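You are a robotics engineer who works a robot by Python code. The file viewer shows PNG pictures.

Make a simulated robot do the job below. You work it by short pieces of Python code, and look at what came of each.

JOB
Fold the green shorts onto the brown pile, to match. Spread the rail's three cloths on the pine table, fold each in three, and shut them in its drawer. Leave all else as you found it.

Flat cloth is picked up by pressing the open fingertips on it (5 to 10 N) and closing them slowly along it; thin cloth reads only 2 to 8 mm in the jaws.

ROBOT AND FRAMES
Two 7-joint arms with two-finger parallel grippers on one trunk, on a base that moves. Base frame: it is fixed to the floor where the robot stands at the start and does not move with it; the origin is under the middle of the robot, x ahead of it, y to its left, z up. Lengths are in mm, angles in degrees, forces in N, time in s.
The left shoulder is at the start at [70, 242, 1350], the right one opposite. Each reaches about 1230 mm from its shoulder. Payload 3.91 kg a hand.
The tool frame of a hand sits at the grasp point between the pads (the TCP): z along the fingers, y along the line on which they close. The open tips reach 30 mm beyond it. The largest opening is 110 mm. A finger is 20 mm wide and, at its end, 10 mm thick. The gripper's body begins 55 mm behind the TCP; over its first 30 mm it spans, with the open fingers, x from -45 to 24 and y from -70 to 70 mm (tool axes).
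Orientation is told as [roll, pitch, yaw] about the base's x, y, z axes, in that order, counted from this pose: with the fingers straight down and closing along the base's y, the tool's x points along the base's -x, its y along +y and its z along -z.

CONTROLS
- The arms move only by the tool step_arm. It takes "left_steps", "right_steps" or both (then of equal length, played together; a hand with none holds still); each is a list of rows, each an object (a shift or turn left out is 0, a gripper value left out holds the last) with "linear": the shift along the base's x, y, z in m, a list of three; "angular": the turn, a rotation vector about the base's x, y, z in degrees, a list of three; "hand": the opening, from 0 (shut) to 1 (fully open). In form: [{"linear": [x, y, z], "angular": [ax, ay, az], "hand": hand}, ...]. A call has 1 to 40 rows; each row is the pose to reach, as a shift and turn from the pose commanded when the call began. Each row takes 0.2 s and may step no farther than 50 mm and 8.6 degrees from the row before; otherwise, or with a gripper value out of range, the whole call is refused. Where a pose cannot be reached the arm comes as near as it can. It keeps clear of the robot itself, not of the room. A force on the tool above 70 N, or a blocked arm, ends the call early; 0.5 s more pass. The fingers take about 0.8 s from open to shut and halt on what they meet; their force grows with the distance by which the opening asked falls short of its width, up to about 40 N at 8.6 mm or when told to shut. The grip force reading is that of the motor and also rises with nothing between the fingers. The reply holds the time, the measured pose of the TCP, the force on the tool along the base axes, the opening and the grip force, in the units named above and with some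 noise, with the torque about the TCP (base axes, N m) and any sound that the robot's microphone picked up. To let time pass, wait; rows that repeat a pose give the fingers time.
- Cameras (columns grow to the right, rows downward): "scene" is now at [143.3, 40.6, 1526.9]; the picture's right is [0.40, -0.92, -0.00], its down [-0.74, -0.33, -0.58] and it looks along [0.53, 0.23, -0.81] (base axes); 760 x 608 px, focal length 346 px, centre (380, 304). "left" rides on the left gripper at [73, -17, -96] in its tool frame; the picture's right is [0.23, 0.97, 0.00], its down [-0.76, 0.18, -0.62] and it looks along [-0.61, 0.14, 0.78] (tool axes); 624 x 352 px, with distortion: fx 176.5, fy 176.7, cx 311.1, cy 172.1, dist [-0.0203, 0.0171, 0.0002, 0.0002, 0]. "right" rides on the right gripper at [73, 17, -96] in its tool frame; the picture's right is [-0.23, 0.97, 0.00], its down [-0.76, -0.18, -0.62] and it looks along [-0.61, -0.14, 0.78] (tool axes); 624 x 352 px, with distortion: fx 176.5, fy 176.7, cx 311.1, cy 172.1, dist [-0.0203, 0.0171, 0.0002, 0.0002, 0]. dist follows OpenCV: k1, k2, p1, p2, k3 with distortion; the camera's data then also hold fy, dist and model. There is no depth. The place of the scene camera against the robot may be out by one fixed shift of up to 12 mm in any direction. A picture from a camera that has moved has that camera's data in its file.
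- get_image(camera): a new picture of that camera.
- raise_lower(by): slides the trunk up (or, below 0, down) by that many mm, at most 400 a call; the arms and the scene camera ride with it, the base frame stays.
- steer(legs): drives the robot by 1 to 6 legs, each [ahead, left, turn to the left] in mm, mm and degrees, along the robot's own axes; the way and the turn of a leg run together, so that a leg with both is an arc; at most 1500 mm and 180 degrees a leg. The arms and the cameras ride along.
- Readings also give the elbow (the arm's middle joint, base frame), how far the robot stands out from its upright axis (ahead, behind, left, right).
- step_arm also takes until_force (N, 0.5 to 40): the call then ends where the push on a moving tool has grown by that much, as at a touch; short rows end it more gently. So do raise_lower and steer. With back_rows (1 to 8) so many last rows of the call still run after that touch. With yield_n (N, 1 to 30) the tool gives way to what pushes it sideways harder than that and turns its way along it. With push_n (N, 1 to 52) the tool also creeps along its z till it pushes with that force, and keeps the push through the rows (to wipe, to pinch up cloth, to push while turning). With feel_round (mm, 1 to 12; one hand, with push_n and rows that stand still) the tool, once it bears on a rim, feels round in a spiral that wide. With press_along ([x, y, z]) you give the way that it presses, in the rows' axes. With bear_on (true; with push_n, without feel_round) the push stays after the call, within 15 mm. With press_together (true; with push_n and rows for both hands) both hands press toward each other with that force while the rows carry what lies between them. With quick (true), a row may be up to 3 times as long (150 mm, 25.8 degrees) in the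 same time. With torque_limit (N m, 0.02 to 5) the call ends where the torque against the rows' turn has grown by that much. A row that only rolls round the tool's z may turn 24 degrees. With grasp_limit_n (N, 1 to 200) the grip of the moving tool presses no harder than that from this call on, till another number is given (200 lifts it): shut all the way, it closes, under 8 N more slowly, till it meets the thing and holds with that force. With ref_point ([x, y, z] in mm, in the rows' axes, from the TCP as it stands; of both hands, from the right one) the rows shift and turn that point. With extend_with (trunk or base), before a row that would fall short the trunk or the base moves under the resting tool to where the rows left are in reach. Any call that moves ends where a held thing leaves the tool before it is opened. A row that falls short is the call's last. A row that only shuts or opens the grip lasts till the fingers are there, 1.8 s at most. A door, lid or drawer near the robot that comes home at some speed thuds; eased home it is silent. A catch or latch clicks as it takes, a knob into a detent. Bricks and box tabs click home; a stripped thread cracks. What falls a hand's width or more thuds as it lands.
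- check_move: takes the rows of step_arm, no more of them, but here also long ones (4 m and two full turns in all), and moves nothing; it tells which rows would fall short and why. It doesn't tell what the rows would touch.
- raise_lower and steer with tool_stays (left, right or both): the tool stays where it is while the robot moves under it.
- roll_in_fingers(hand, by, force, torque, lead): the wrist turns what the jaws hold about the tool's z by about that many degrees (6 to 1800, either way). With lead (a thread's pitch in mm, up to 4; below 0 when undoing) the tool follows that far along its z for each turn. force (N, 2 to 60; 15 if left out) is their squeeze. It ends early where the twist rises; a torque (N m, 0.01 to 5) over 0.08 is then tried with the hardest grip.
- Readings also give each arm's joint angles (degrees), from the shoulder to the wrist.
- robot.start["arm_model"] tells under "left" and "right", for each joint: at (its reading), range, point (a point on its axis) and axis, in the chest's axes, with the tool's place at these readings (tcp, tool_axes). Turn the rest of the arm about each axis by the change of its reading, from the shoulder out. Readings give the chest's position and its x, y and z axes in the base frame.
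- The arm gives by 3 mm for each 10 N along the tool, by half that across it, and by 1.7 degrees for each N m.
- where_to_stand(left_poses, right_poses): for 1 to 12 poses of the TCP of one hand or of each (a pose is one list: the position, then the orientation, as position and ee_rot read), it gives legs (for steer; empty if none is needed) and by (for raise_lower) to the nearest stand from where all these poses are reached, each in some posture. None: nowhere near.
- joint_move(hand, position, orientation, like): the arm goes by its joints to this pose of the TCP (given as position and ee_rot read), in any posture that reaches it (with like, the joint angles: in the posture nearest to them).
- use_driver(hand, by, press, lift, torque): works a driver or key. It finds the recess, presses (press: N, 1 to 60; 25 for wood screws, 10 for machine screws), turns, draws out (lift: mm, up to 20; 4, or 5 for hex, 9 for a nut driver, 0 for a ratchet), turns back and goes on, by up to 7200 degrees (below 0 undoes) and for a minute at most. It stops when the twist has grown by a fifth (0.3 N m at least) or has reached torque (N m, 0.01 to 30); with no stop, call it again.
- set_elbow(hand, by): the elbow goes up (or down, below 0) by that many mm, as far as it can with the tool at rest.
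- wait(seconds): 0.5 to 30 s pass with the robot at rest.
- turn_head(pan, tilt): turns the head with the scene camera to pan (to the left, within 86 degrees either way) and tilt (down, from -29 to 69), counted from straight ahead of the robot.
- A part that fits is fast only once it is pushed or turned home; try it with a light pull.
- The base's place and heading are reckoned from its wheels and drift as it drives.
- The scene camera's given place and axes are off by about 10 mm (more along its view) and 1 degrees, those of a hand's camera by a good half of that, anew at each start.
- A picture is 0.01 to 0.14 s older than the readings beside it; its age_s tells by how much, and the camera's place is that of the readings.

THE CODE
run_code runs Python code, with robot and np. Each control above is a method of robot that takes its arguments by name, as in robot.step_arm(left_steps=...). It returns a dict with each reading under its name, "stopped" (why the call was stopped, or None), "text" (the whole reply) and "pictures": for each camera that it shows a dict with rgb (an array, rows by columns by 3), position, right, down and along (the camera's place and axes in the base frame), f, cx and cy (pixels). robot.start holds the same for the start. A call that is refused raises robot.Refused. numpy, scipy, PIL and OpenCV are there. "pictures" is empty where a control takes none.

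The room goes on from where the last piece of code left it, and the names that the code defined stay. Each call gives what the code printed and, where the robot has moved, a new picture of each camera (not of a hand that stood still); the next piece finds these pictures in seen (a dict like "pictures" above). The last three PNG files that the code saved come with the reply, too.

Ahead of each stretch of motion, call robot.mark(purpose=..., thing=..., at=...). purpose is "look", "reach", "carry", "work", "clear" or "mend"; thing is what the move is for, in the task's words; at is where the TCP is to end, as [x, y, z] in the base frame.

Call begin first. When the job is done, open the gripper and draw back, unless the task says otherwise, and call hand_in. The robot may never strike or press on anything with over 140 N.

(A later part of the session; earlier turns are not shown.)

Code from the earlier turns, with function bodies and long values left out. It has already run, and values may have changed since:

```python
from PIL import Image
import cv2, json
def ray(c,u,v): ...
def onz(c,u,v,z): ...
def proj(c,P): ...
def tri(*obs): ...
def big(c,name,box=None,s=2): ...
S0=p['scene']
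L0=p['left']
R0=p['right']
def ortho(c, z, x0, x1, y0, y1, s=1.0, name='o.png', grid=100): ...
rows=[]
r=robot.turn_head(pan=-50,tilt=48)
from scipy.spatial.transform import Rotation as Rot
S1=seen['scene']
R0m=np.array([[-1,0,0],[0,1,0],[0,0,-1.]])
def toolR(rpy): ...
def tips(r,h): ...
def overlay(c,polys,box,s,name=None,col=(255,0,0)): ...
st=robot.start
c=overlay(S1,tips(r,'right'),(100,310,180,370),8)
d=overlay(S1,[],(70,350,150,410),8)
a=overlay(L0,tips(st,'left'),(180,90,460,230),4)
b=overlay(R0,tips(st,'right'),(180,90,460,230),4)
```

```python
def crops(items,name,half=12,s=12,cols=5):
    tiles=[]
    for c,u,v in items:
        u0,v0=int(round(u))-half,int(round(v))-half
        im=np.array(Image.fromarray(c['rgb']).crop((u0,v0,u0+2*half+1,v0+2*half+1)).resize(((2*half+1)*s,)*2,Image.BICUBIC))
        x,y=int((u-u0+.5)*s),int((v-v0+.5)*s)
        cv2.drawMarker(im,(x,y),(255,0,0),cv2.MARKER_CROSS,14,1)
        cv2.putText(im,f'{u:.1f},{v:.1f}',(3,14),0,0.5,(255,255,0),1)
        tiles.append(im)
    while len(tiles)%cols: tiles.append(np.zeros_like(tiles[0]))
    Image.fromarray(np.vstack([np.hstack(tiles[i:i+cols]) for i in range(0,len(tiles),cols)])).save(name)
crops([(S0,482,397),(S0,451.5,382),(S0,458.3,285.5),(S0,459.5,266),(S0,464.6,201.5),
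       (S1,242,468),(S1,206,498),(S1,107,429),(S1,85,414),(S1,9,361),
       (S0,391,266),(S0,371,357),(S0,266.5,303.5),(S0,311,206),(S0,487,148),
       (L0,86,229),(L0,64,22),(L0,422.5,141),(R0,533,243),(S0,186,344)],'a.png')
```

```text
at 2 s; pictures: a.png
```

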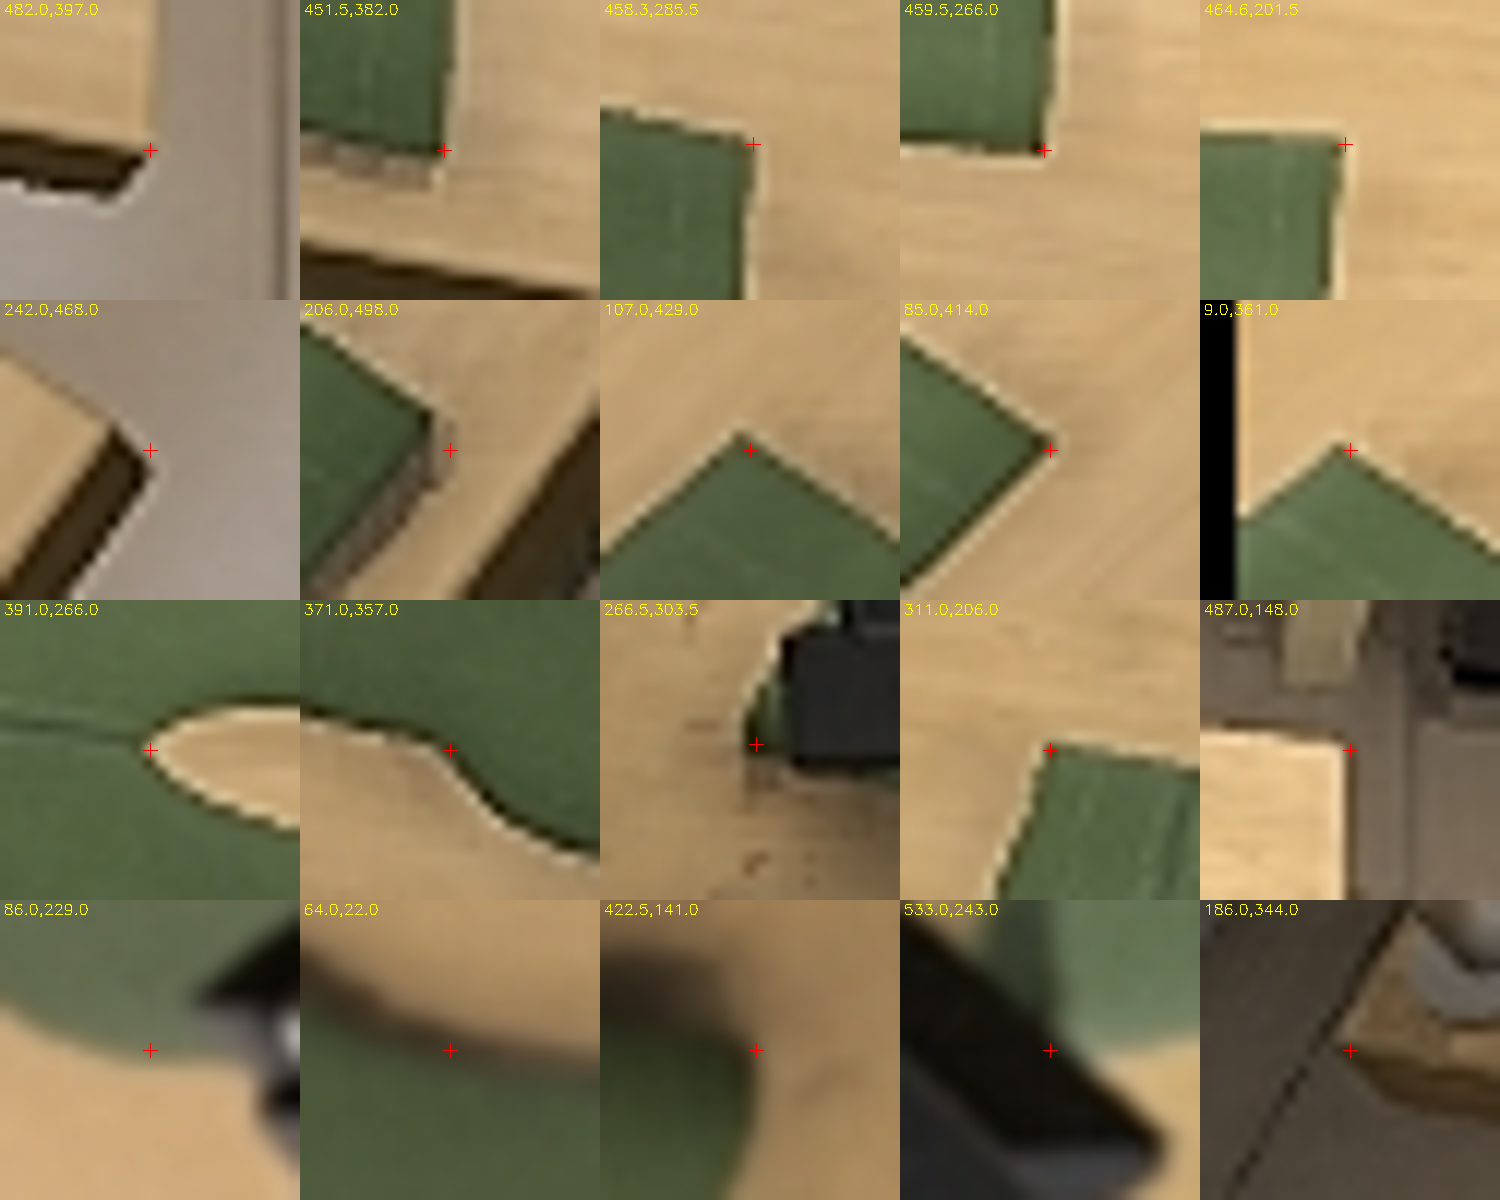

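```python
from scipy.optimize import least_squares
CAL={'scene':np.zeros(9),'left':np.zeros(9),'right':np.zeros(9)}
def fix(c,k,x=None):
    x=CAL[k] if x is None else x
    M=np.array([c['right'],c['down'],c['along']],float).T
    U,_,Vt=np.linalg.svd(M);M=U@Vt
    M2=M@Rot.from_rotvec(np.radians(x[3:6])).as_matrix()
    d=dict(c);d['position']=np.array(c['position'])+M@x[:3]+x[6:9]
    d['right'],d['down'],d['along']=M2.T
    return d
def tp(r,h,s,x,t):
    R=toolR(r[h+'_ee_rot']);return np.array(r[h+'_position'])+R@np.array([x,s*(r[h+'_grip_width']/2+t),30])
KN=[('scene',S0,tp(st,'right',1,10,5),(506.4,264.25)),('scene',S0,tp(st,'right',-1,10,5),(551,278.4)),('scene',S0,tp(st,'left',-1,10,5),(323.5,319.5)),
    ('scene',S1,tp(r,'right',1,10,5),(126.4,362.6)),('scene',S1,tp(r,'right',-1,10,5),(175.4,332))]
def hp(x,y,off=0): return (180+x/4-.5,90+(y-off)/4-.5)
KN+=[('left',L0,tp(st,'left',-1,10,0),hp(243,124)),('left',L0,tp(st,'left',-1,-10,0),hp(245,217)),('left',L0,tp(st,'left',1,10,0),hp(795,246)),('left',L0,tp(st,'left',1,-10,0),hp(756,320)),
     ('right',R0,tp(st,'right',1,10,0),hp(831,703,560)),('right',R0,tp(st,'right',1,-10,0),hp(826,790,560)),('right',R0,tp(st,'right',-1,10,0),hp(264,819,560)),('right',R0,tp(st,'right',-1,-10,0),hp(303,889,560))]
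# landmarks: (height above table or None, observations)
LM=[(0,[('scene',S0,482,397),('scene',S1,238.8,465.8)]),
    (5,[('scene',S0,451.5,382.5),('scene',S1,204.6,495.3)]),
    (5,[('scene',S0,458.3,285.2),('scene',S1,106.3,427.4),('left',L0,84,231)]),
    (5,[('scene',S0,459.4,266.4),('scene',S1,85.3,413.2)]),
    (5,[('scene',S0,464.5,200.8),('scene',S1,8,360.4),('right',R0,534.5,244)]),
    (5,[('scene',S0,370.6,357),('left',L0,63,23)]),
    (5,[('scene',S0,265.5,304),('left',L0,423,139.5)]),
]
def BA():
    def unpack(x): return {'scene':x[:9],'left':np.r_[x[9:15],0,0,0],'right':np.r_[x[15:21],0,0,0]},x[21],x[22:].reshape(-1,3)
    def res(x):
        C,zt,P=unpack(x);o=[x[:3]/[6,6,10],x[3:6]/0.7,x[6:9]/5,x[9:12]/3.5,x[12:15]/0.4,x[15:18]/3.5,x[18:21]/0.4]
        for k,c,Q,uv in KN: o.append((proj(fix(c,k,C[k]),Q)[0]-uv)/0.7)
        for (h,ob),Q in zip(LM,P):
            if h is not None: o.append([(Q[2]-zt-h)/1.5])
            for k,c,u,v in ob: o.append((proj(fix(c,k,C[k]),Q)[0]-(u,v))/(0.5 if k=='scene' else 1.5))
        if ZT_known: o.append([(zt-ZT_known)/1.0])
        return np.concatenate(o)
    P0=[onz(ob[0][1],ob[0][2],ob[0][3],800+(h or 0)) for h,ob in LM]
    s=least_squares(res,np.r_[np.zeros(21),800,np.ravel(P0)],loss='soft_l1')
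    C,zt,P=unpack(s.x);CAL.update(C)
    print('cost',s.cost,'zt',zt,'sd',np.sqrt(np.linalg.inv(s.jac.T@s.jac)[21,21]));print({k:v.round(2) for k,v in C.items()})
    return zt,P,s
ZT_known=None
np.set_printoptions(suppress=True,precision=1,linewidth=160)
zt,P,s=BA();print(P);print(s.fun[21:])
S=fix(S0,'scene')
for n,uv in dict(NR=(482,397),FR=(486.6,147.4),NL=(185,343.4)).items(): print(n,onz(S,*uv,zt))
```

```text
cost 14.328144611435082 zt 797.0906652942193 sd 2.659001110069406
{'scene': array([-13.2,   1. ,  -1.9,  -0.5,  -0.2,  -1.2,   4.5,  -1.2,   0.2]), 'left': array([ 0.4,  0.8,  1.7,  0.2, -0.1, -0.3,  0. ,  0. ,  0. ]), 'right': array([-1.7, -2.2,  4.5,  0. , -0.8,  0.1,  0. ,  0. ,  0. ])}
[[ 480.9  -45.2  797. ]
 [ 481.7   26.8  802.3]
 [ 753.3   94.5  802.4]
 [ 819.7  111.6  802. ]
 [1097.2  181.7  803.4]
 [ 464.9  217.1  798.8]
 [ 483.7  523.8  802.2]]
[ 0.4 -0.2  0.1  0.   1.2 -0.   1.  -0.6 -0.4  0.1  0.3  0.2 -0.   0.4  0.3 -0.6 -0.5 -0.2 -0.6 -2.2  0.4  0.7 -0.2 -0.6  0.8  1.3 -0.1  0.3  0.3 -0.4  0.1
  0.1 -0.9  0.3  0.  -0.6  0.2  0.2  0.  -0.   0.   0.1 -0.2 -0.   0.4 -0.2 -0.   0.3  0.9 -0.3  0.2 -0.1  0.6 -1.   0.6 -2.2 -0.4 -0.6 -0.3  0.   0.1 -0.3
  0.3 -0.3  0.3]
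NR [481.  -44.9 797.1]
FR [1448.3  198.   797.1]
NL [310.7 632.  797.1]
at 2 s; pictures: none, as the robot has not moved
```

```python
ZT=797.
TF={'o':np.array([481.,-45.]),'a':14.1}
def Rz(a): return Rot.from_euler('z',a,degrees=True).as_matrix()
def W(u,v,h=0): return np.r_[TF['o'],ZT]+Rz(TF['a'])@np.array([u,v,h],float)
def Tb(P): return (np.array(P,float)-np.r_[TF['o'],ZT])@Rz(TF['a'])
def at(c,u,v,h=0): return Tb(onz(c,u,v,ZT+h))
def tmap(c,h=0,u0=-100,u1=1100,v0=-100,v1=800,s=1.2,name='o.png',grid=100,polys=()):
    us=u0+(np.arange(int((u1-u0)*s))+.5)/s;vs=v1-(np.arange(int((v1-v0)*s))+.5)/s
    U,V=np.meshgrid(us,vs)
    P=np.stack([U.ravel(),V.ravel(),np.full(U.size,h)],1)@Rz(TF['a']).T+np.r_[TF['o'],ZT]
    uv=np.nan_to_num(proj(c,P),nan=-10).astype(np.float32)
    o=np.ascontiguousarray(cv2.remap(c['rgb'],uv[:,0].reshape(U.shape),uv[:,1].reshape(U.shape),cv2.INTER_CUBIC))
    if grid:
        ov=o.copy()
        for x in np.arange(np.ceil(u0/grid)*grid,u1,grid):
            k=int((x-u0)*s);cv2.line(ov,(k,0),(k,o.shape[0]),(255,255,255),1)
        for y in np.arange(np.ceil(v0/grid)*grid,v1,grid):
            k=int((v1-y)*s);cv2.line(ov,(0,k),(o.shape[1],k),(255,255,255),1)
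        o=cv2.addWeighted(o,0.72,ov,0.28,0)
        for x in np.arange(np.ceil(u0/grid)*grid,u1,grid): cv2.putText(o,str(int(x)),(int((x-u0)*s)+2,14),0,0.45,(255,255,0),1)
        for y in np.arange(np.ceil(v0/grid)*grid,v1,grid): cv2.putText(o,str(int(y)),(2,int((v1-y)*s)-2),0,0.45,(255,255,0),1)
    for q in polys:
        q=np.array(q,float);cv2.polylines(o,[np.stack([(q[:,0]-u0)*s,(v1-q[:,1])*s],1).round().astype(np.int32)],True,(255,0,0),1)
    if name: Image.fromarray(o).save(name)
    return o
tmap(S,4)
for n,uv in dict(hemNo=(451.5,382.5),hemNi=(458.3,285.2),hemFi=(459.4,266.4),hemFo=(464.5,200.8),crotch=(391,266),waistN=(265.5,304),waistF=(310.5,205.5),notchN=(370.6,357)).items(): print(n,at(S,*uv,5))
print('posts',at(S,198,337,3),at(S,314,131,3))
# rail: intersect with plane v=const
def onv(c,u,v,vv):
    o,d=ray(c,u,v);o=Tb(o);d=d@Rz(TF['a']);return o+d*(vv-o[1])/d[1]
vv=at(S,198,337,3)[1]
for n,(x,y) in dict(railend=(130,745),or_top0=(215,665),or_top1=(560,360),or_b0=(480,1025),or_b1=(728,740),te_t0=(620,305),te_t1=(825,125),te_b0=(755,668),te_b1=(915,485),pu_t0=(862,95),pu_b0=(955,432),pu_b1=(1045,300)).items():
    print(n,onv(S,40+x/4-.5,y/4-.5,vv),onv(S,40+x/4-.5,y/4-.5,vv-15))
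print('robot',Tb([0,0,0]),'handle',tri((fix(S1,'scene'),70+(1012-640)/8,350+(765-480)/8),(fix(R0,'right'),1030/2.5,290/2.5)))
print(robot.check_move(left_steps=[{'linear':[0.3,0.1,0]}])['text'])
```

```text
hemNo [18.8 68.5  5. ]
hemNi [298.4  69.2   5. ]
hemFi [366.2  69.9   5. ]
hemFo [655.3  69.1   5. ]
crotch [330.8 257.4   5. ]
waistN [141.7 550.9   5. ]
waistF [534.4 553.3   5. ]
notchN [ 46.  257.1   5. ]
posts [ 20.5 674.3   3. ] [973.2 675.3   3. ]
railend [ 22.3 674.3 425.7] [ 12.4 659.3 434.9]
or_top0 [ 69.1 674.3 427. ] [ 57.8 659.3 436.1]
or_top1 [317.6 674.3 427.6] [298.9 659.3 436.7]
or_b0 [ 68.5 674.3 235. ] [ 57.2 659.3 249.9]
or_b1 [322.  674.3 216.1] [303.1 659.3 231.6]
te_t0 [376.1 674.3 428.4] [355.6 659.3 437.5]
te_t1 [626.5 674.3 428.7] [598.4 659.3 437.8]
te_b0 [371.9 674.3 231.9] [351.5 659.3 246.9]
te_b1 [625.6 674.3 216.2] [597.5 659.3 231.7]
pu_t0 [682.4 674.3 427.7] [652.7 659.3 436.8]
pu_b0 [707.1 674.3 215.3] [676.6 659.3 230.9]
pu_b1 [926.4 674.3 221.1] [889.3 659.3 236.4]
robot [-455.5  160.8 -797. ] handle (array([919.8,  50.8, 716.7]), [0.5, 0.5])
every row is in reach
at 2 s; pictures: scene, o.png
```

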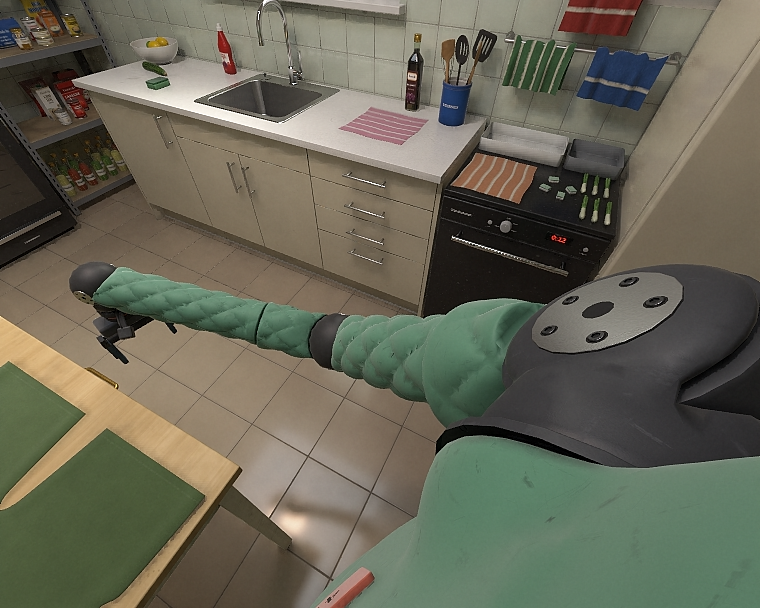

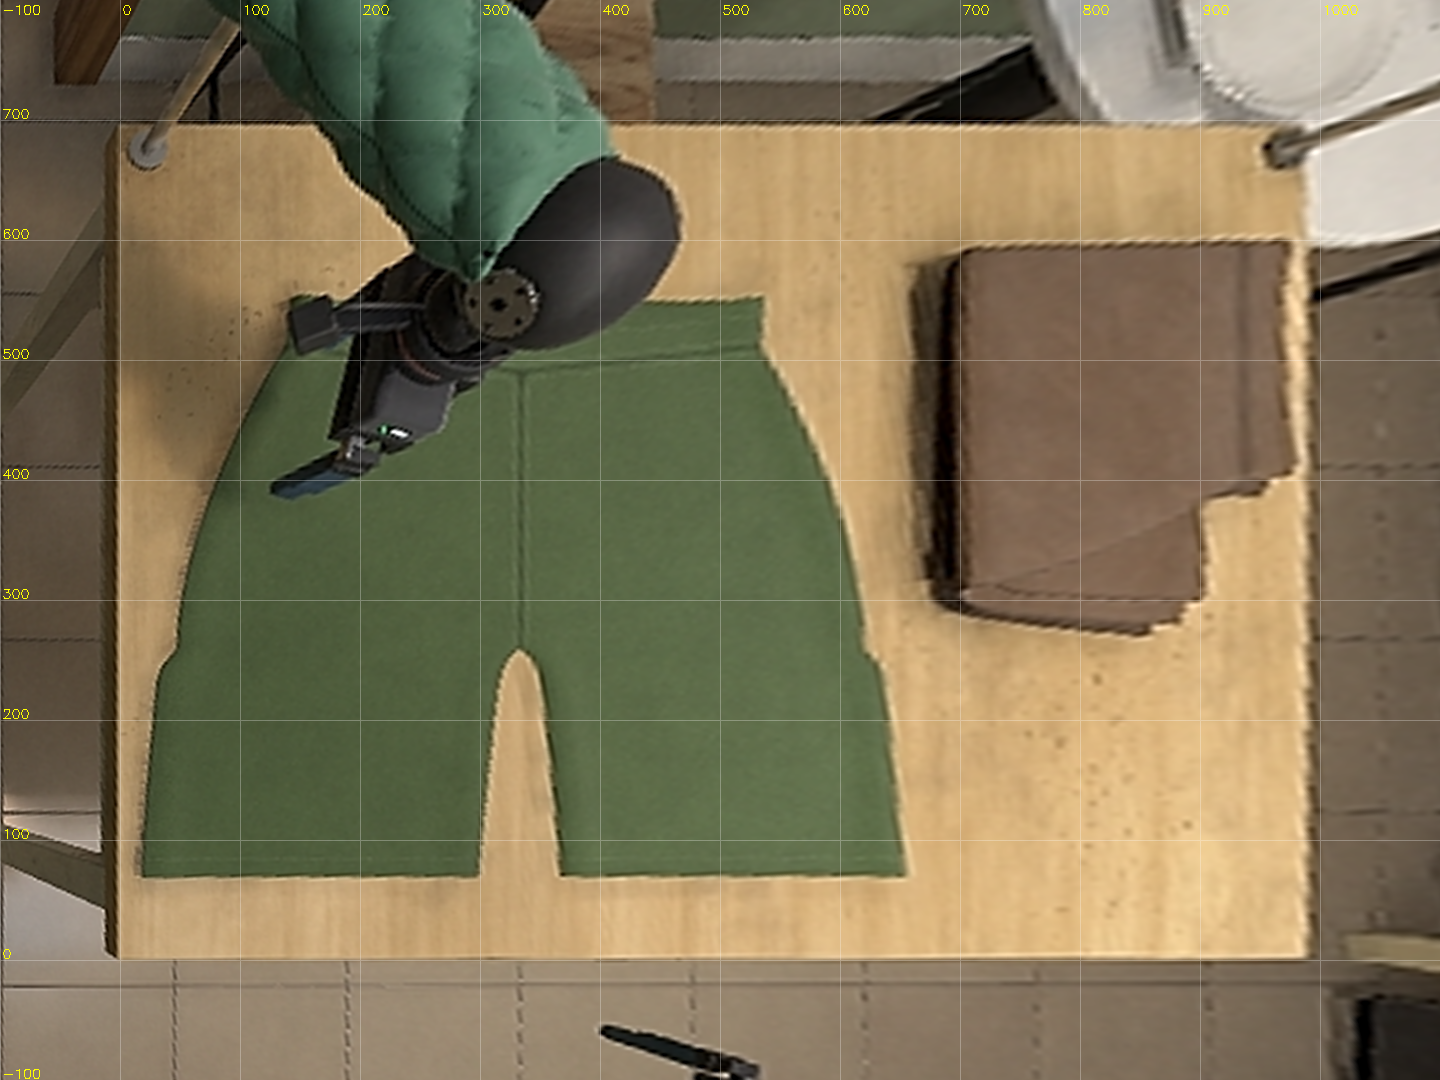

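```python
from scipy.interpolate import PchipInterpolator
from scipy.spatial.transform import Slerp
last=r
def cur(h): return np.array(last[h+'_position'],float),toolR(last[h+'_ee_rot']),last[h+'_grip_width']
def rv(axis,deg): a=np.array(axis,float);return Rot.from_rotvec(a/np.linalg.norm(a)*np.radians(deg)).as_matrix()
def ori(yaw=0,tilt=0,roll=0):
    # table axes: yaw = heading of the hand (0: +u, camera behind), tilt>0: fingers point ahead
    return Rz(TF['a']+yaw)@rv([0,1,0],-tilt)@rv([1,0,0],roll)@R0m
def rpy(R): return Rot.from_matrix(R@R0m.T).as_euler('xyz',degrees=True)
def row(h,P,R,w=None,P0=None,Rr=None):
    p0,r0,_=cur(h)
    d={'linear':[float(x) for x in (np.array(P)-p0)/1000],'angular':[float(x) for x in np.degrees(Rot.from_matrix(R@r0.T).as_rotvec())]}
    if w is not None: d['hand']=float(np.clip(w/110,0,1))
    return d
def curve(h,wps,ts):
    p0,r0,w0=cur(h)
    P=np.array([p0]+[w[0] for w in wps]);Rs=[r0]
    for w in wps: Rs.append(Rs[-1] if w[1] is None else w[1])
    ws=[w[2] if len(w)>2 else None for w in wps]
    fp=PchipInterpolator(ts,P);sl=Slerp(ts,Rot.from_matrix(Rs))
    if all(w is None for w in ws): fw=lambda t:None
    else:
        wl=[min(w0,110)]
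        for w in ws: wl.append(wl[-1] if w is None else w)
        fw=lambda t:float(np.interp(t,ts,wl))
    return fp,sl,fw
def plan(left=None,right=None,v=40,av=7,ease=0.25,hold=0):
    H={k:w for k,w in (('left',left),('right',right)) if w}
    n=len(next(iter(H.values())));dur=np.zeros(n)
    for h,wps in H.items():
        p,R,_=cur(h)
        for i,w in enumerate(wps):
            R2=R if w[1] is None else w[1]
            dur[i]=max(dur[i],np.linalg.norm(w[0]-p)/v,np.degrees(Rot.from_matrix(R2@R.T).magnitude())/av,0.05);p,R=w[0],R2
    ts=np.r_[0,np.cumsum(dur)];C={h:curve(h,w,ts) for h,w in H.items()}
    N=max(2,int(np.ceil(ts[-1]*(1+ease*0.5))))
    while True:
        x=np.arange(0,N+1)/N;t=np.clip((x-ease*np.sin(2*np.pi*x)/(2*np.pi))*ts[-1],0,ts[-1]);ok=True
        for h,(fp,sl,fw) in C.items():
            Rr=sl(t)
            if np.linalg.norm(np.diff(fp(t),axis=0),axis=1).max()>48 or np.degrees((Rr[1:]*Rr[:-1].inv()).magnitude()).max()>8.3: ok=False
        if ok: break
        N+=1
    out={}
    for h,(fp,sl,fw) in C.items():
        rows=[row(h,fp(tt),sl(tt).as_matrix(),fw(tt)) for tt in t[1:]]
        out[h+'_steps']=rows+[rows[-1]]*hold
    return out
def show(r):
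    global last
    if 'left_position' in r: last=r
    print('t',r.get('time_s'),'stopped:',r['stopped'])
    for h in ('left','right'):
        e=np.array(r[h+'_ee_rot'])-[0,0,TF['a']]
        print(' ',h,'T',Tb(r[h+'_position']),'rot',e,'F',r[h+'_wrist_force'],'w',r[h+'_grip_width'],'g',r[h+'_grip_force'],'elb',Tb(r[h+'_elbow']).round(),'q',np.round(r[h+'_joint angles']))
    known=('left_','right_','time_s','trunk travel','robot x','stands out','chest ','head pan')
    ex=[l for l in r['text'].split('\n') if not l.startswith(known)]
    print('  base',r['robot x, y, heading'],'chest z',r['chest position'][2],'out',r['stands out'],ex if ex else '')
    return r
def go(left=None,right=None,v=40,av=7,ease=0.25,hold=0,**kw):
    pl=plan(left,right,v,av,ease,hold);n=len(next(iter(pl.values())))
    assert n<=40,n
    return show(robot.step_arm(**pl,**kw))
def chk(left=None,right=None,stand=None,dz=0):
    # poses (P,R) as they would be from another stand (u,v,heading in table axes)
    kw={}
    for h,wps in (('left',left),('right',right)):
        if not wps: continue
        rows=[]
        for w in wps:
            P,R=np.array(w[0]),w[1]
            if stand is not None:
                bx,by,bh=last['robot x, y, heading'];B=W(stand[0],stand[1]);B[2]=0
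                Q=Rz(bh-(TF['a']+stand[2]));P=Q@(P-B)+[bx,by,0];R=Q@R
            rows.append(row(h,P-[0,0,dz],R))
        kw[h+'_steps']=rows
    return robot.check_move(**kw)['text']
def tcp(tip,R): return np.array(tip)-R[:,2]*30
def foldarc(u0,v0,uc,yaw0,t0,t1,n=6,peak=0.85,h1=15):
    L=uc-u0;o=[]
    for k in range(n+1):
        a=np.pi*k/n;R=Rz(TF['a'])@rv([0,1,0],-(t0+(t1-t0)*k/n))@Rz(yaw0)@R0m
        o.append((tcp(W(uc-L*np.cos(a),v0,4+peak*abs(L)*np.sin(a)+h1*k/n),R),R))
    return o
for stand,dz in [((-310,-80,15),-100),((-310,-80,15),0),((-290,-60,12),-100),((-330,-80,15),-150)]:
  for t0,t1 in [(35,-25),(20,-10)]:
    print(stand,dz,t0,t1,chk(foldarc(155,508,334,0,t0,t1),foldarc(38,111,334,0,t0,t1),stand,dz))
```

```text
(-310, -80, 15) -100 35 -25 every row is in reach
(-310, -80, 15) -100 20 -10 every row is in reach
(-310, -80, 15) 0 35 -25 every row is in reach
(-310, -80, 15) 0 20 -10 every row is in reach
(-290, -60, 12) -100 35 -25 every row is in reach
(-290, -60, 12) -100 20 -10 every row is in reach
(-330, -80, 15) -150 35 -25 every row is in reach
(-330, -80, 15) -150 20 -10 every row is in reach
at 2 s; pictures: scene
```

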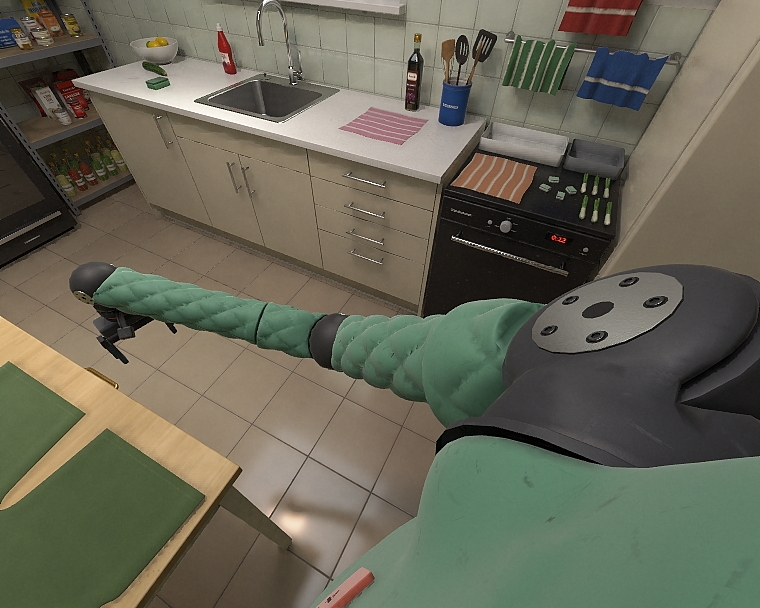

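```python
def basepose():
    bx,by,bh=last['robot x, y, heading'];t=Tb([bx,by,0]);return t[0],t[1],bh-TF['a']
def fromstand(P,R,stand):
    bx,by,bh=last['robot x, y, heading'];B=W(stand[0],stand[1]);B[2]=0
    Q=Rz(bh-(TF['a']+stand[2]));return Q@(np.array(P)-B)+[bx,by,0],Q@R
def leg(a,b):
    # one arc from stand a to stand b (u,v,heading)
    d=(Rz(-a[2])@np.array([b[0]-a[0],b[1]-a[1],0]))[:2];th=np.radians(b[2]-a[2])
    if abs(th)>1e-4:
        V=np.array([[np.sin(th),-(1-np.cos(th))],[1-np.cos(th),np.sin(th)]])/th;d=np.linalg.solve(V,d)
    return [float(d[0]),float(d[1]),float(b[2]-a[2])]
stand=(-318,-80,15)
print(chk(foldarc(160,508,334,0,30,-25),foldarc(40,111,334,0,30,-25),stand,0))
Rp=ori(0,30)
P,R=fromstand(tcp(W(40,111,85),Rp),Rp,stand)
p0=cur('right')[0]
mid=0.7*p0+0.3*P;mid[2]=900
Rm=Slerp([0,1],Rot.from_matrix([cur('right')[1],R]))(0.3).as_matrix()
robot.mark(purpose="reach",thing="green shorts",at=[float(x) for x in tcp(W(40,111,85),Rp)])
go(right=[(mid,Rm,95),(P,R,55)])
lg=leg(basepose(),stand);print(lg)
show(robot.steer(legs=[lg]))
show(robot.turn_head(pan=12,tilt=52))
print(basepose())
```

```text
right hand would fall short: row 7 (row 7: the arm is stretched; short by 5.0 mm and 0.0 degrees; the last pose is in reach with the trunk moved by -50.0 mm; with extend_with the robot looks for a place from which the rows are in reach)
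t 6.1 stopped: None
  left T [124.8 434.5  76.4] rot [ -0.1   0.2 -14.1] F [-0.2, 0.1, 0.0] w 110.2 g 0.1 elb [-199.  819.  264.] q [ -3.  59. -17. 127.  53. -93.  40.]
  right T [-64.7 161.3 112.3] rot [ -0.2 -30.  -28.7] F [-0.1, 0.0, -0.4] w 54.7 g 0.1 elb [ -29. -278.  263.] q [  58.   12. -106.  131.   30. -116.  131.]
  base [-0.8, -0.1, -0.1] chest z 1348.9 out [630.0, 270.0, 810.0, 410.0] ["right joints allow a turn about the tool's z of: [40.0, -220.0]"]
[138.15094843316592, -244.518536563882, 29.2]
t 8.6 stopped: None
  left T [ 51.7 450.4  76.8] rot [-0.1  0.2 15.6] F [-0.2, 0.2, 0.0] w 110.2 g 0.1 elb [-421.  625.  264.] q [ -3.  59. -18. 127.  53. -93.  40.]
  right T [ 22.6 119.  112.3] rot [ -0.1 -30.    0.9] F [0.1, 0.1, -0.7] w 54.7 g 0.1 elb [ 271. -246.  263.] q [  58.   12. -106.  131.   30. -116.  131.]
  base [189.4, -194.7, 29.6] chest z 1348.9 out [630.0, 270.0, 800.0, 410.0] 
t 10.3 stopped: None
  left T [ 50.9 450.9  77. ] rot [-0.1  0.2 15.6] F [-0.1, 0.2, 0.0] w 110.2 g 0.1 elb [-421.  625.  264.] q [ -3.  59. -18. 127.  53. -93.  40.]
  right T [ 21.7 119.7 112.2] rot [ -0.2 -30.    1. ] F [-0.1, 0.3, -0.3] w 54.7 g 0.0 elb [ 271. -244.  263.] q [  58.   12. -106.  131.   30. -116.  131.]
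  base [189.3, -194.6, 29.6] chest z 1348.9 out [630.0, 270.0, 800.0, 410.0] 
(np.float64(-319.3564726217496), np.float64(-74.03035454861538), 15.500000000000002)
at 10 s; pictures: scene, right, left
```

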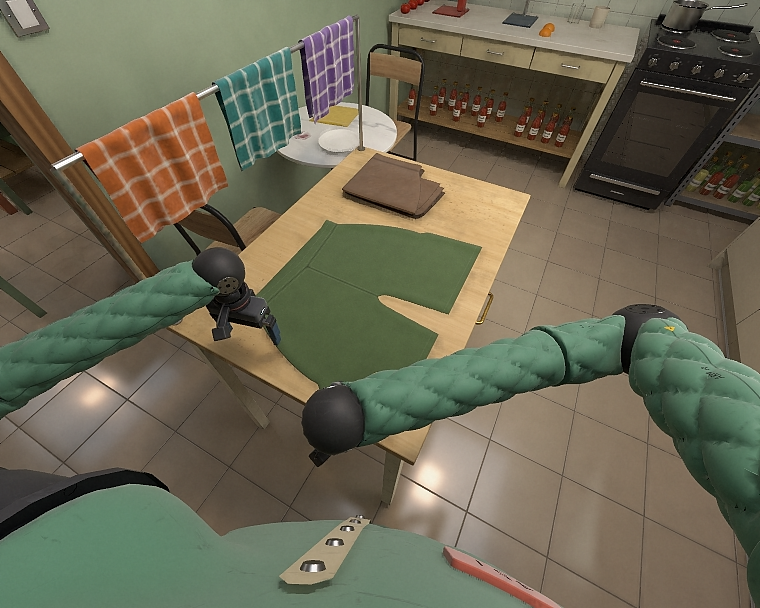

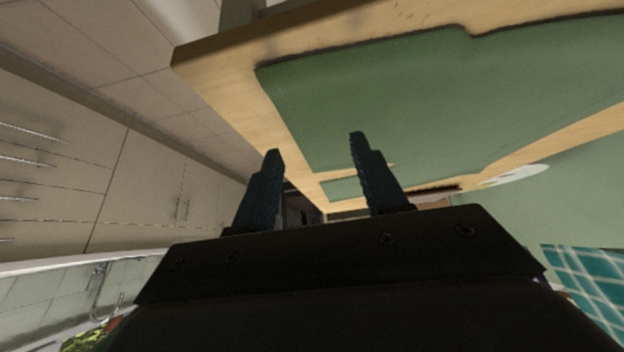

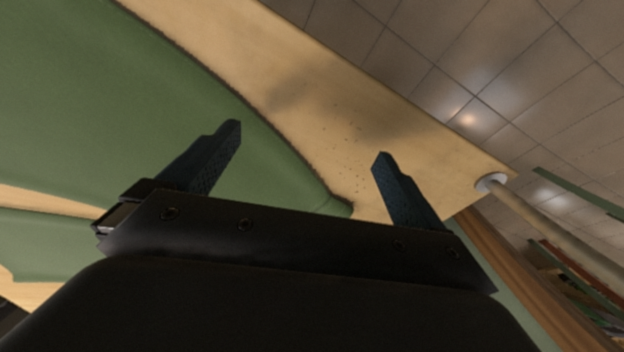

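```python
S2,L2,R2=seen['scene'],seen['left'],seen['right'];r2=last
TAB=[(0,0),(997,0),(997,698),(0,698)]
SH=[(19,68.5),(298,69),(331,257),(366,70),(655,69),(534,553),(142,551),(46,257)]
tmap(fix(S2,'scene'),2,polys=[TAB,SH],name='a.png')
a=tmap(fix(R2,'right'),3,-50,250,-50,300,2,None,50,[TAB,SH]);b=tmap(fix(L2,'left'),3,-50,250,350,700,2,None,50,[TAB,SH])
Image.fromarray(np.hstack([a,b])).save('b.png')
big(S2,'c.png',(330,140,460,230),10)
```

```text
at 10 s; pictures: a.png, b.png, c.png
```

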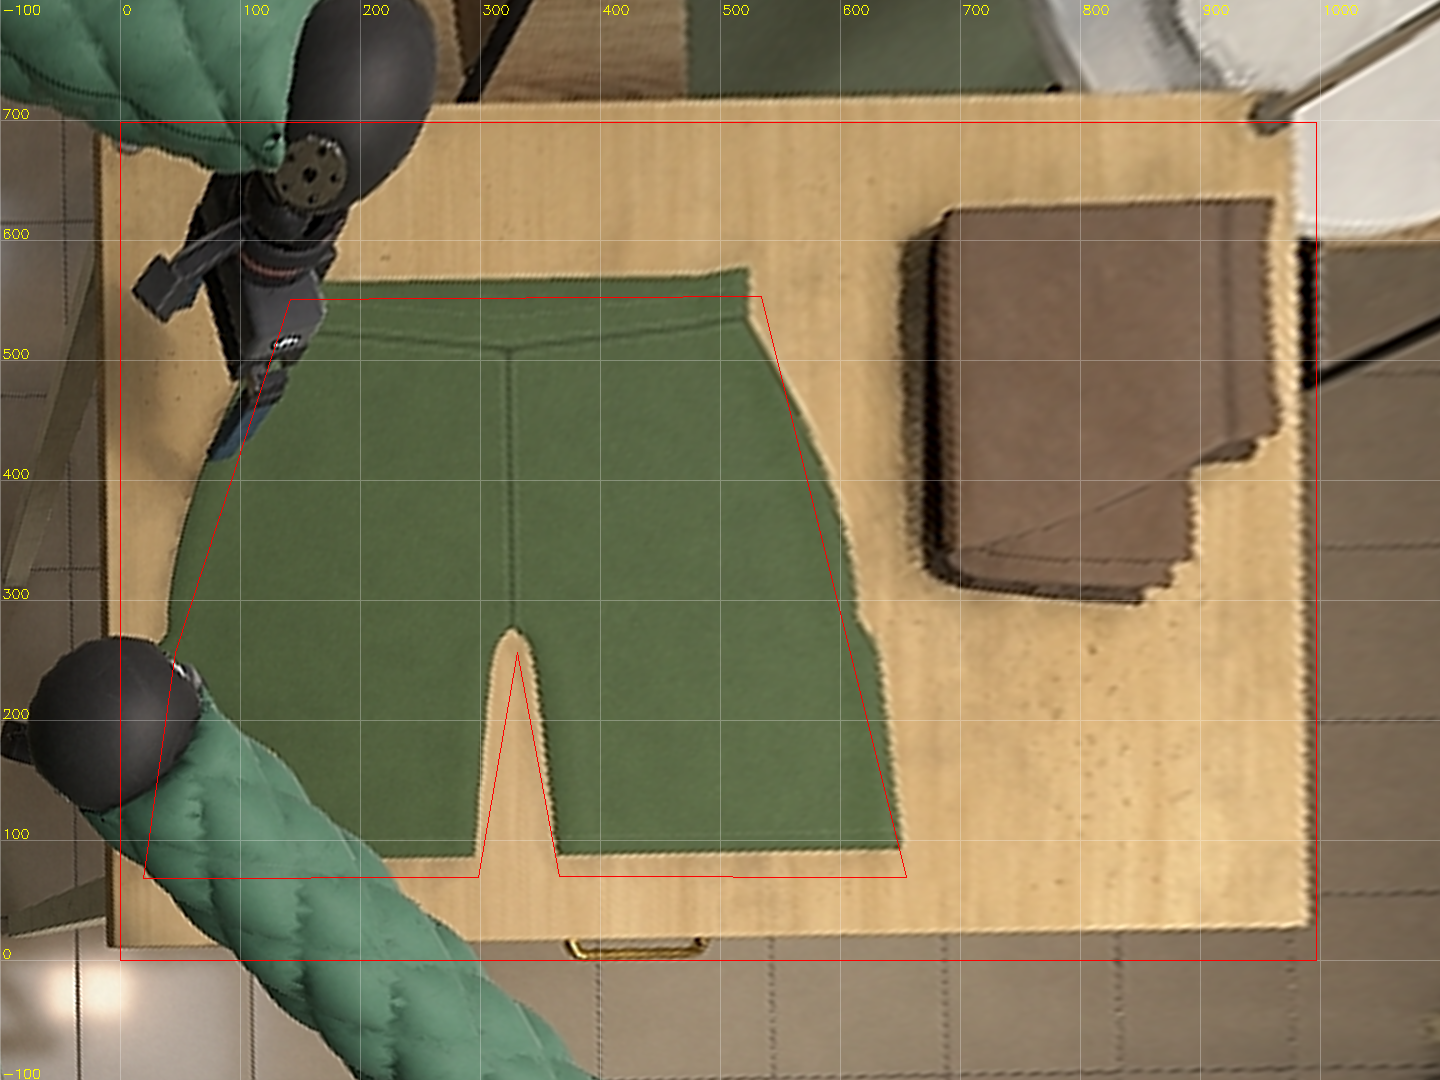

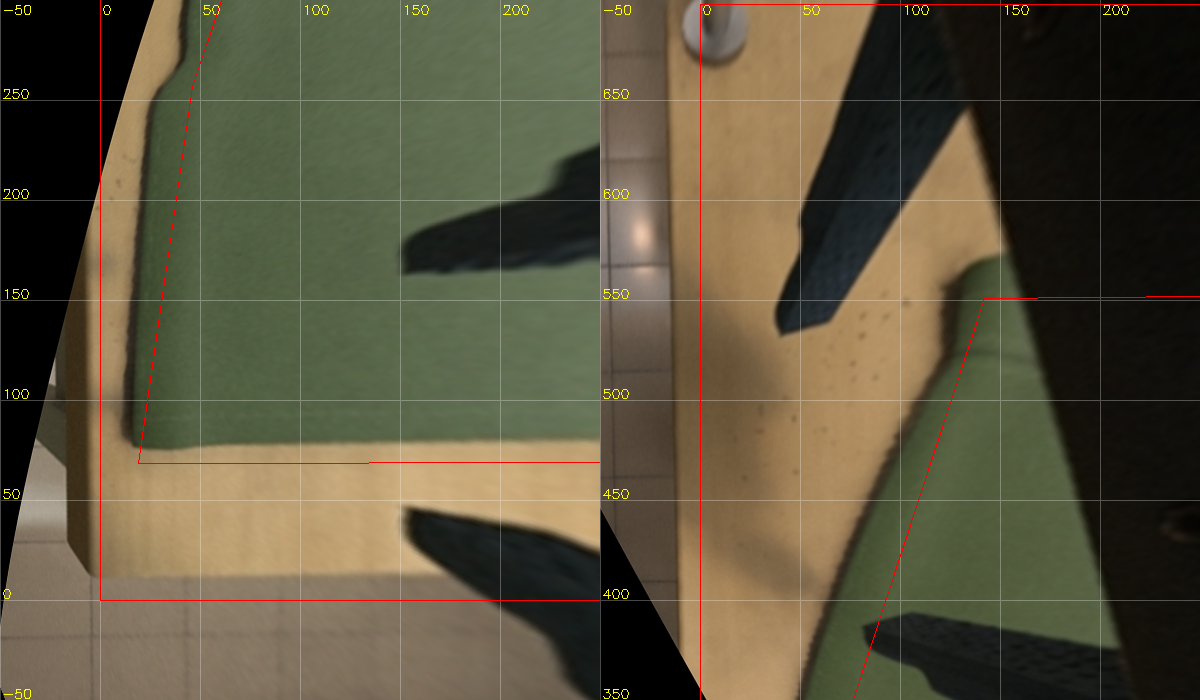

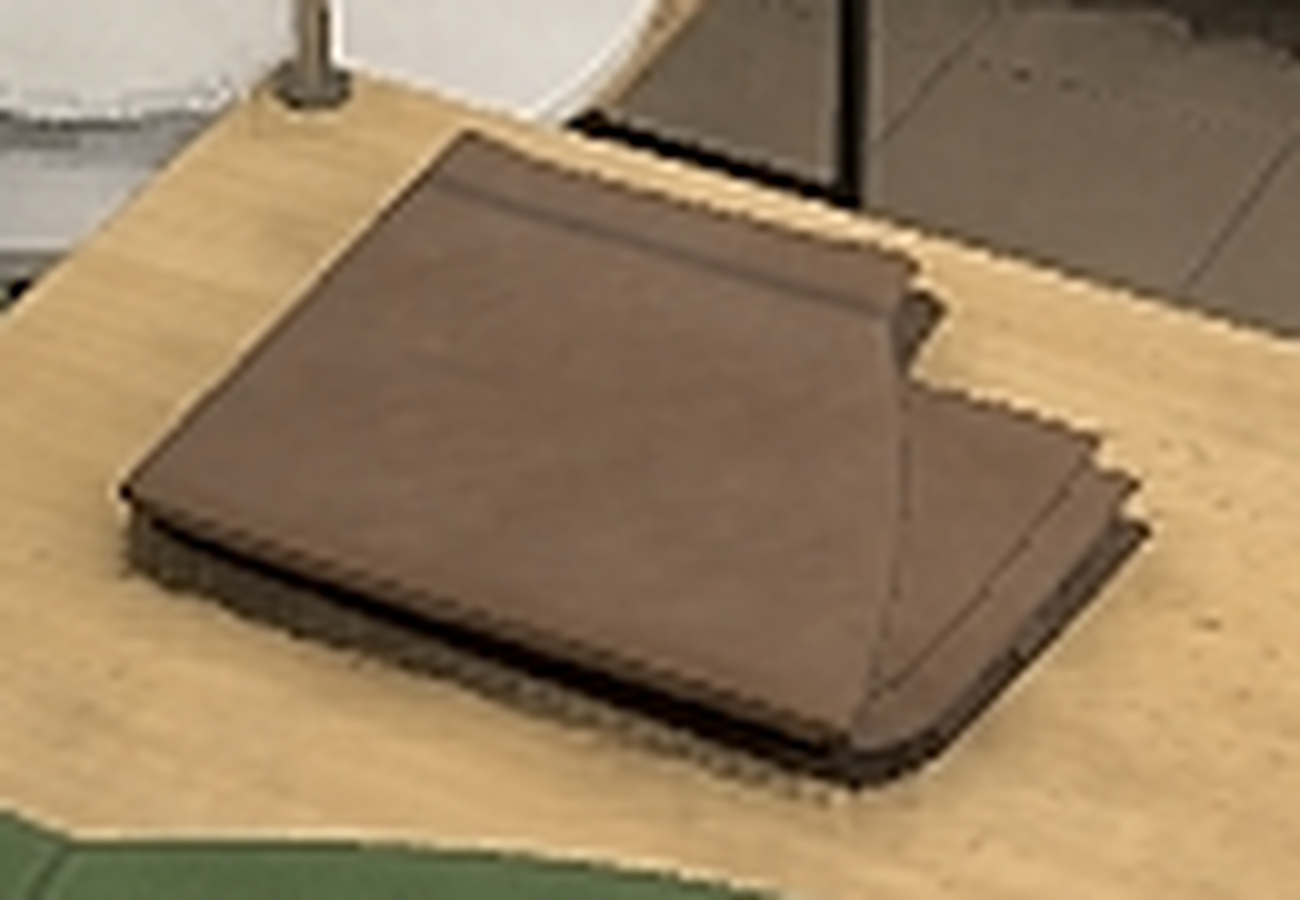

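```python
def rereg(du,dv,da):
    TF['o']=W(du,dv)[:2];TF['a']+=da
rereg(-3,11.5,0.9)
def low(R):
    # how far the lowest edge of the tips lies under their middle
    return abs(R[2,0])*10
def P_(u,v,h,R): return tcp(W(u,v,h+low(R)),R)
RL,RR=ori(-14,30),ori(0,30)
robot.mark(purpose="reach",thing="green shorts",at=[float(x) for x in P_(39,107,4,RR)])
go(left=[(P_(135,498,45,ori(-8,22)),ori(-8,22),62),(P_(151,507,12,RL),RL,55)],right=[(P_(39,108,42,RR),RR,55),(P_(39,107,12,RR),RR,55)],v=30)
def still(n,w=None): return [({'linear':[0,0,0]} if w is None else {'linear':[0,0,0],'hand':w/110}) for _ in range(n)]
show(robot.step_arm(left_steps=still(6),right_steps=still(6),push_n=7,press_along=[0,0,-1]))
def tipT(h):
    P,R,w=cur(h);t=Tb(P+R[:,2]*30);t[2]-=low(R);return t
print(tipT('left'),tipT('right'))
```

```text
t 12.8 stopped: None
  left T [136.1 509.1  44.8] rot [  0.1 -30.2 -14.1] F [0.4, -0.4, 1.9] w 55.1 g 0.0 elb [-446.  628.  293.] q [-11.  62. -12. 118.  53. -53.   2.]
  right T [ 24.3 106.4  43.1] rot [ -0.1 -30.    0.1] F [0.0, 0.2, -0.5] w 54.7 g 0.2 elb [ 280. -244.  282.] q [  62.   11. -116.  126.   29. -107.  137.]
  base [189.3, -194.6, 29.6] chest z 1348.7 out [640.0, 270.0, 820.0, 400.0] ["left joints allow a turn about the tool's z of: [190.0, -230.0]", "right joints allow a turn about the tool's z of: [120.0, -170.0]"]
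t 14.3 stopped: None
  left T [135.7 509.4  38.4] rot [  0.1 -30.2 -14.1] F [0.7, -0.5, 2.5] w 55.1 g 0.1 elb [-445.  626.  290.] q [-11.  62. -12. 117.  53. -53.   1.]
  right T [ 24.4 106.   36.3] rot [ -0.2 -30.2   0.1] F [1.2, 1.0, 6.7] w 54.7 g 0.1 elb [ 278. -245.  279.] q [  61.   11. -116.  126.   28. -107.  137.]
  base [189.3, -194.6, 29.6] chest z 1348.9 out [640.0, 270.0, 820.0, 400.0] ["left joints allow a turn about the tool's z of: [190.0, -230.0]", "right joints allow a turn about the tool's z of: [120.0, -170.0]"]
[150.3 505.8   7.4] [ 39.5 105.9   5.3]
at 14 s; pictures: scene, right, left
```

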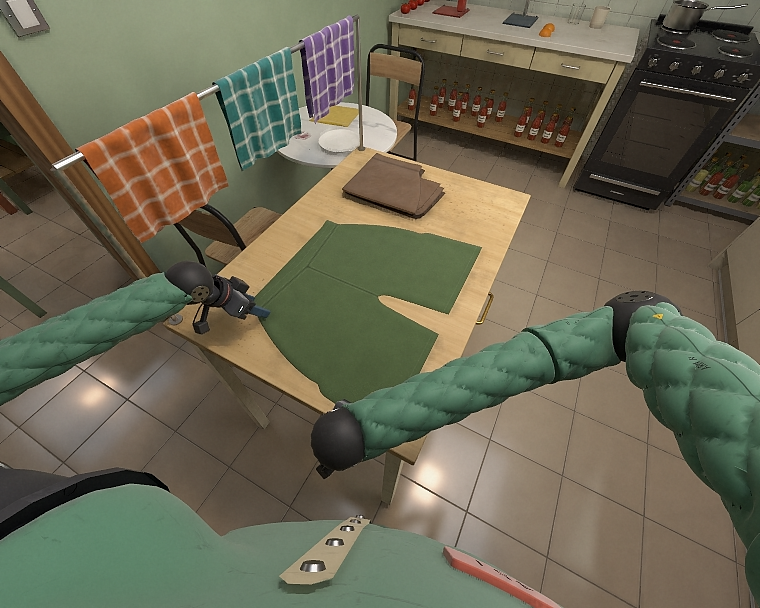

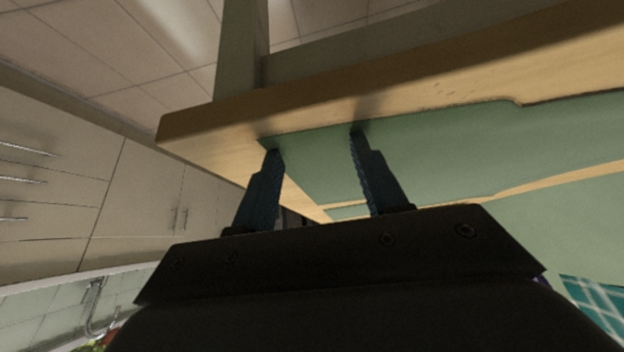

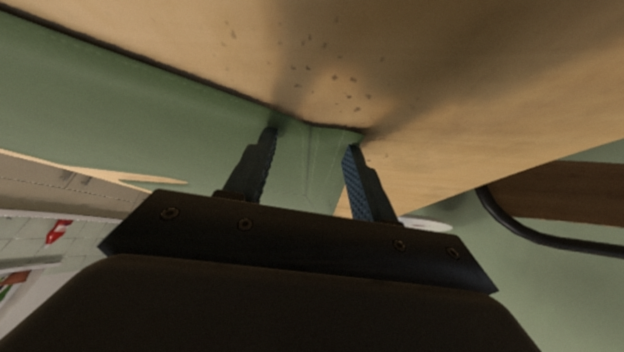

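```python
def closing(w0,n0=4,n=7,nh=2): return still(n0,w0)+[{'linear':[0,0,0],'hand':float(w0*(1-(k+1)/n)/110)} for k in range(n)]+still(nh,0)
show(robot.step_arm(left_steps=closing(55),right_steps=closing(55),push_n=7,press_along=[0,0,-1]))
print(tipT('left'),tipT('right'))
```

```text
t 19.0 stopped: None
  left T [136.7 508.7  37.2] rot [ -0.1 -30.1 -14.1] F [1.8, -2.9, 6.2] w 2.5 g 29.0 elb [-444.  626.  289.] q [-11.  62. -12. 117.  53. -53.   1.]
  right T [ 23.8 106.   36.3] rot [  0.3 -30.2   0. ] F [1.1, 1.2, 10.2] w 8.6 g 27.2 elb [ 277. -247.  278.] q [  61.   11. -116.  126.   28. -107.  137.]
  base [189.3, -194.6, 29.6] chest z 1348.8 out [640.0, 270.0, 820.0, 400.0] ["left joints allow a turn about the tool's z of: [190.0, -230.0]", "right joints allow a turn about the tool's z of: [120.0, -170.0]"]
[151.3 505.    6.2] [ 38.9 106.2   5.3]
at 19 s; pictures: scene, right, left
```

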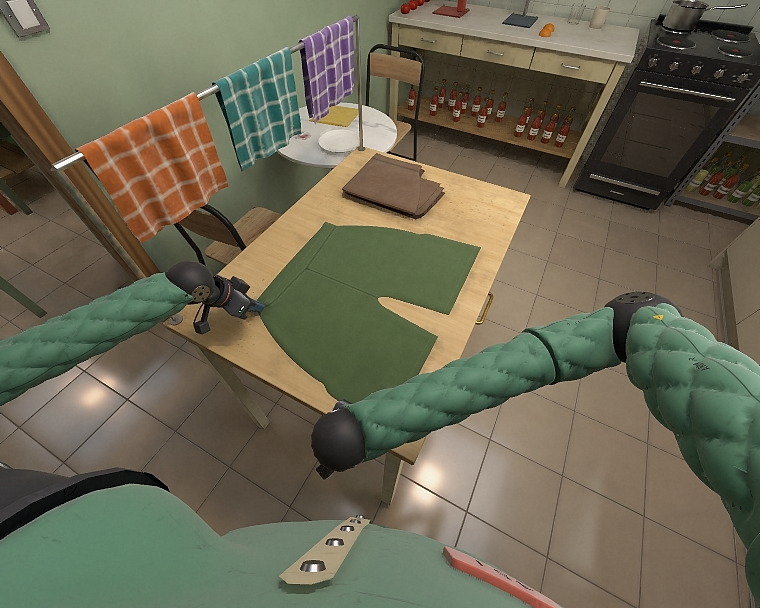

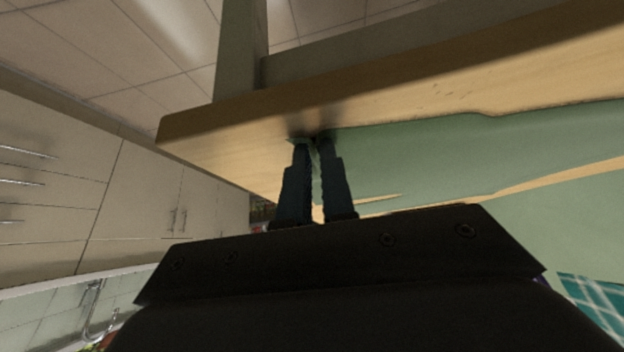

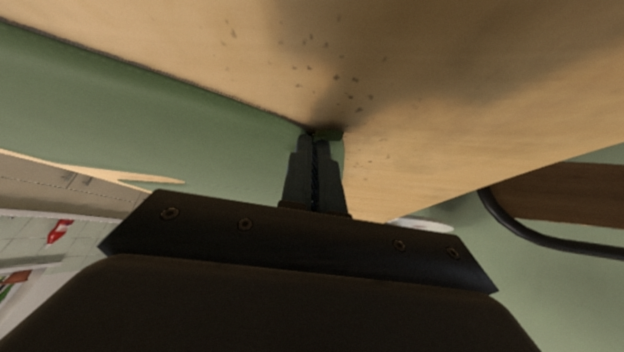

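```python
a=overlay(seen['left'],[],(250,100,390,220),5);b=overlay(seen['right'],[],(250,100,390,220),5)
Image.fromarray(np.hstack([a,b])).save('a.png')
tmap(fix(seen['scene'],'scene'),6,-50,750,-50,700,1.6,polys=[TAB,SH],name='b.png');
```

```text
at 19 s; pictures: a.png, b.png
```

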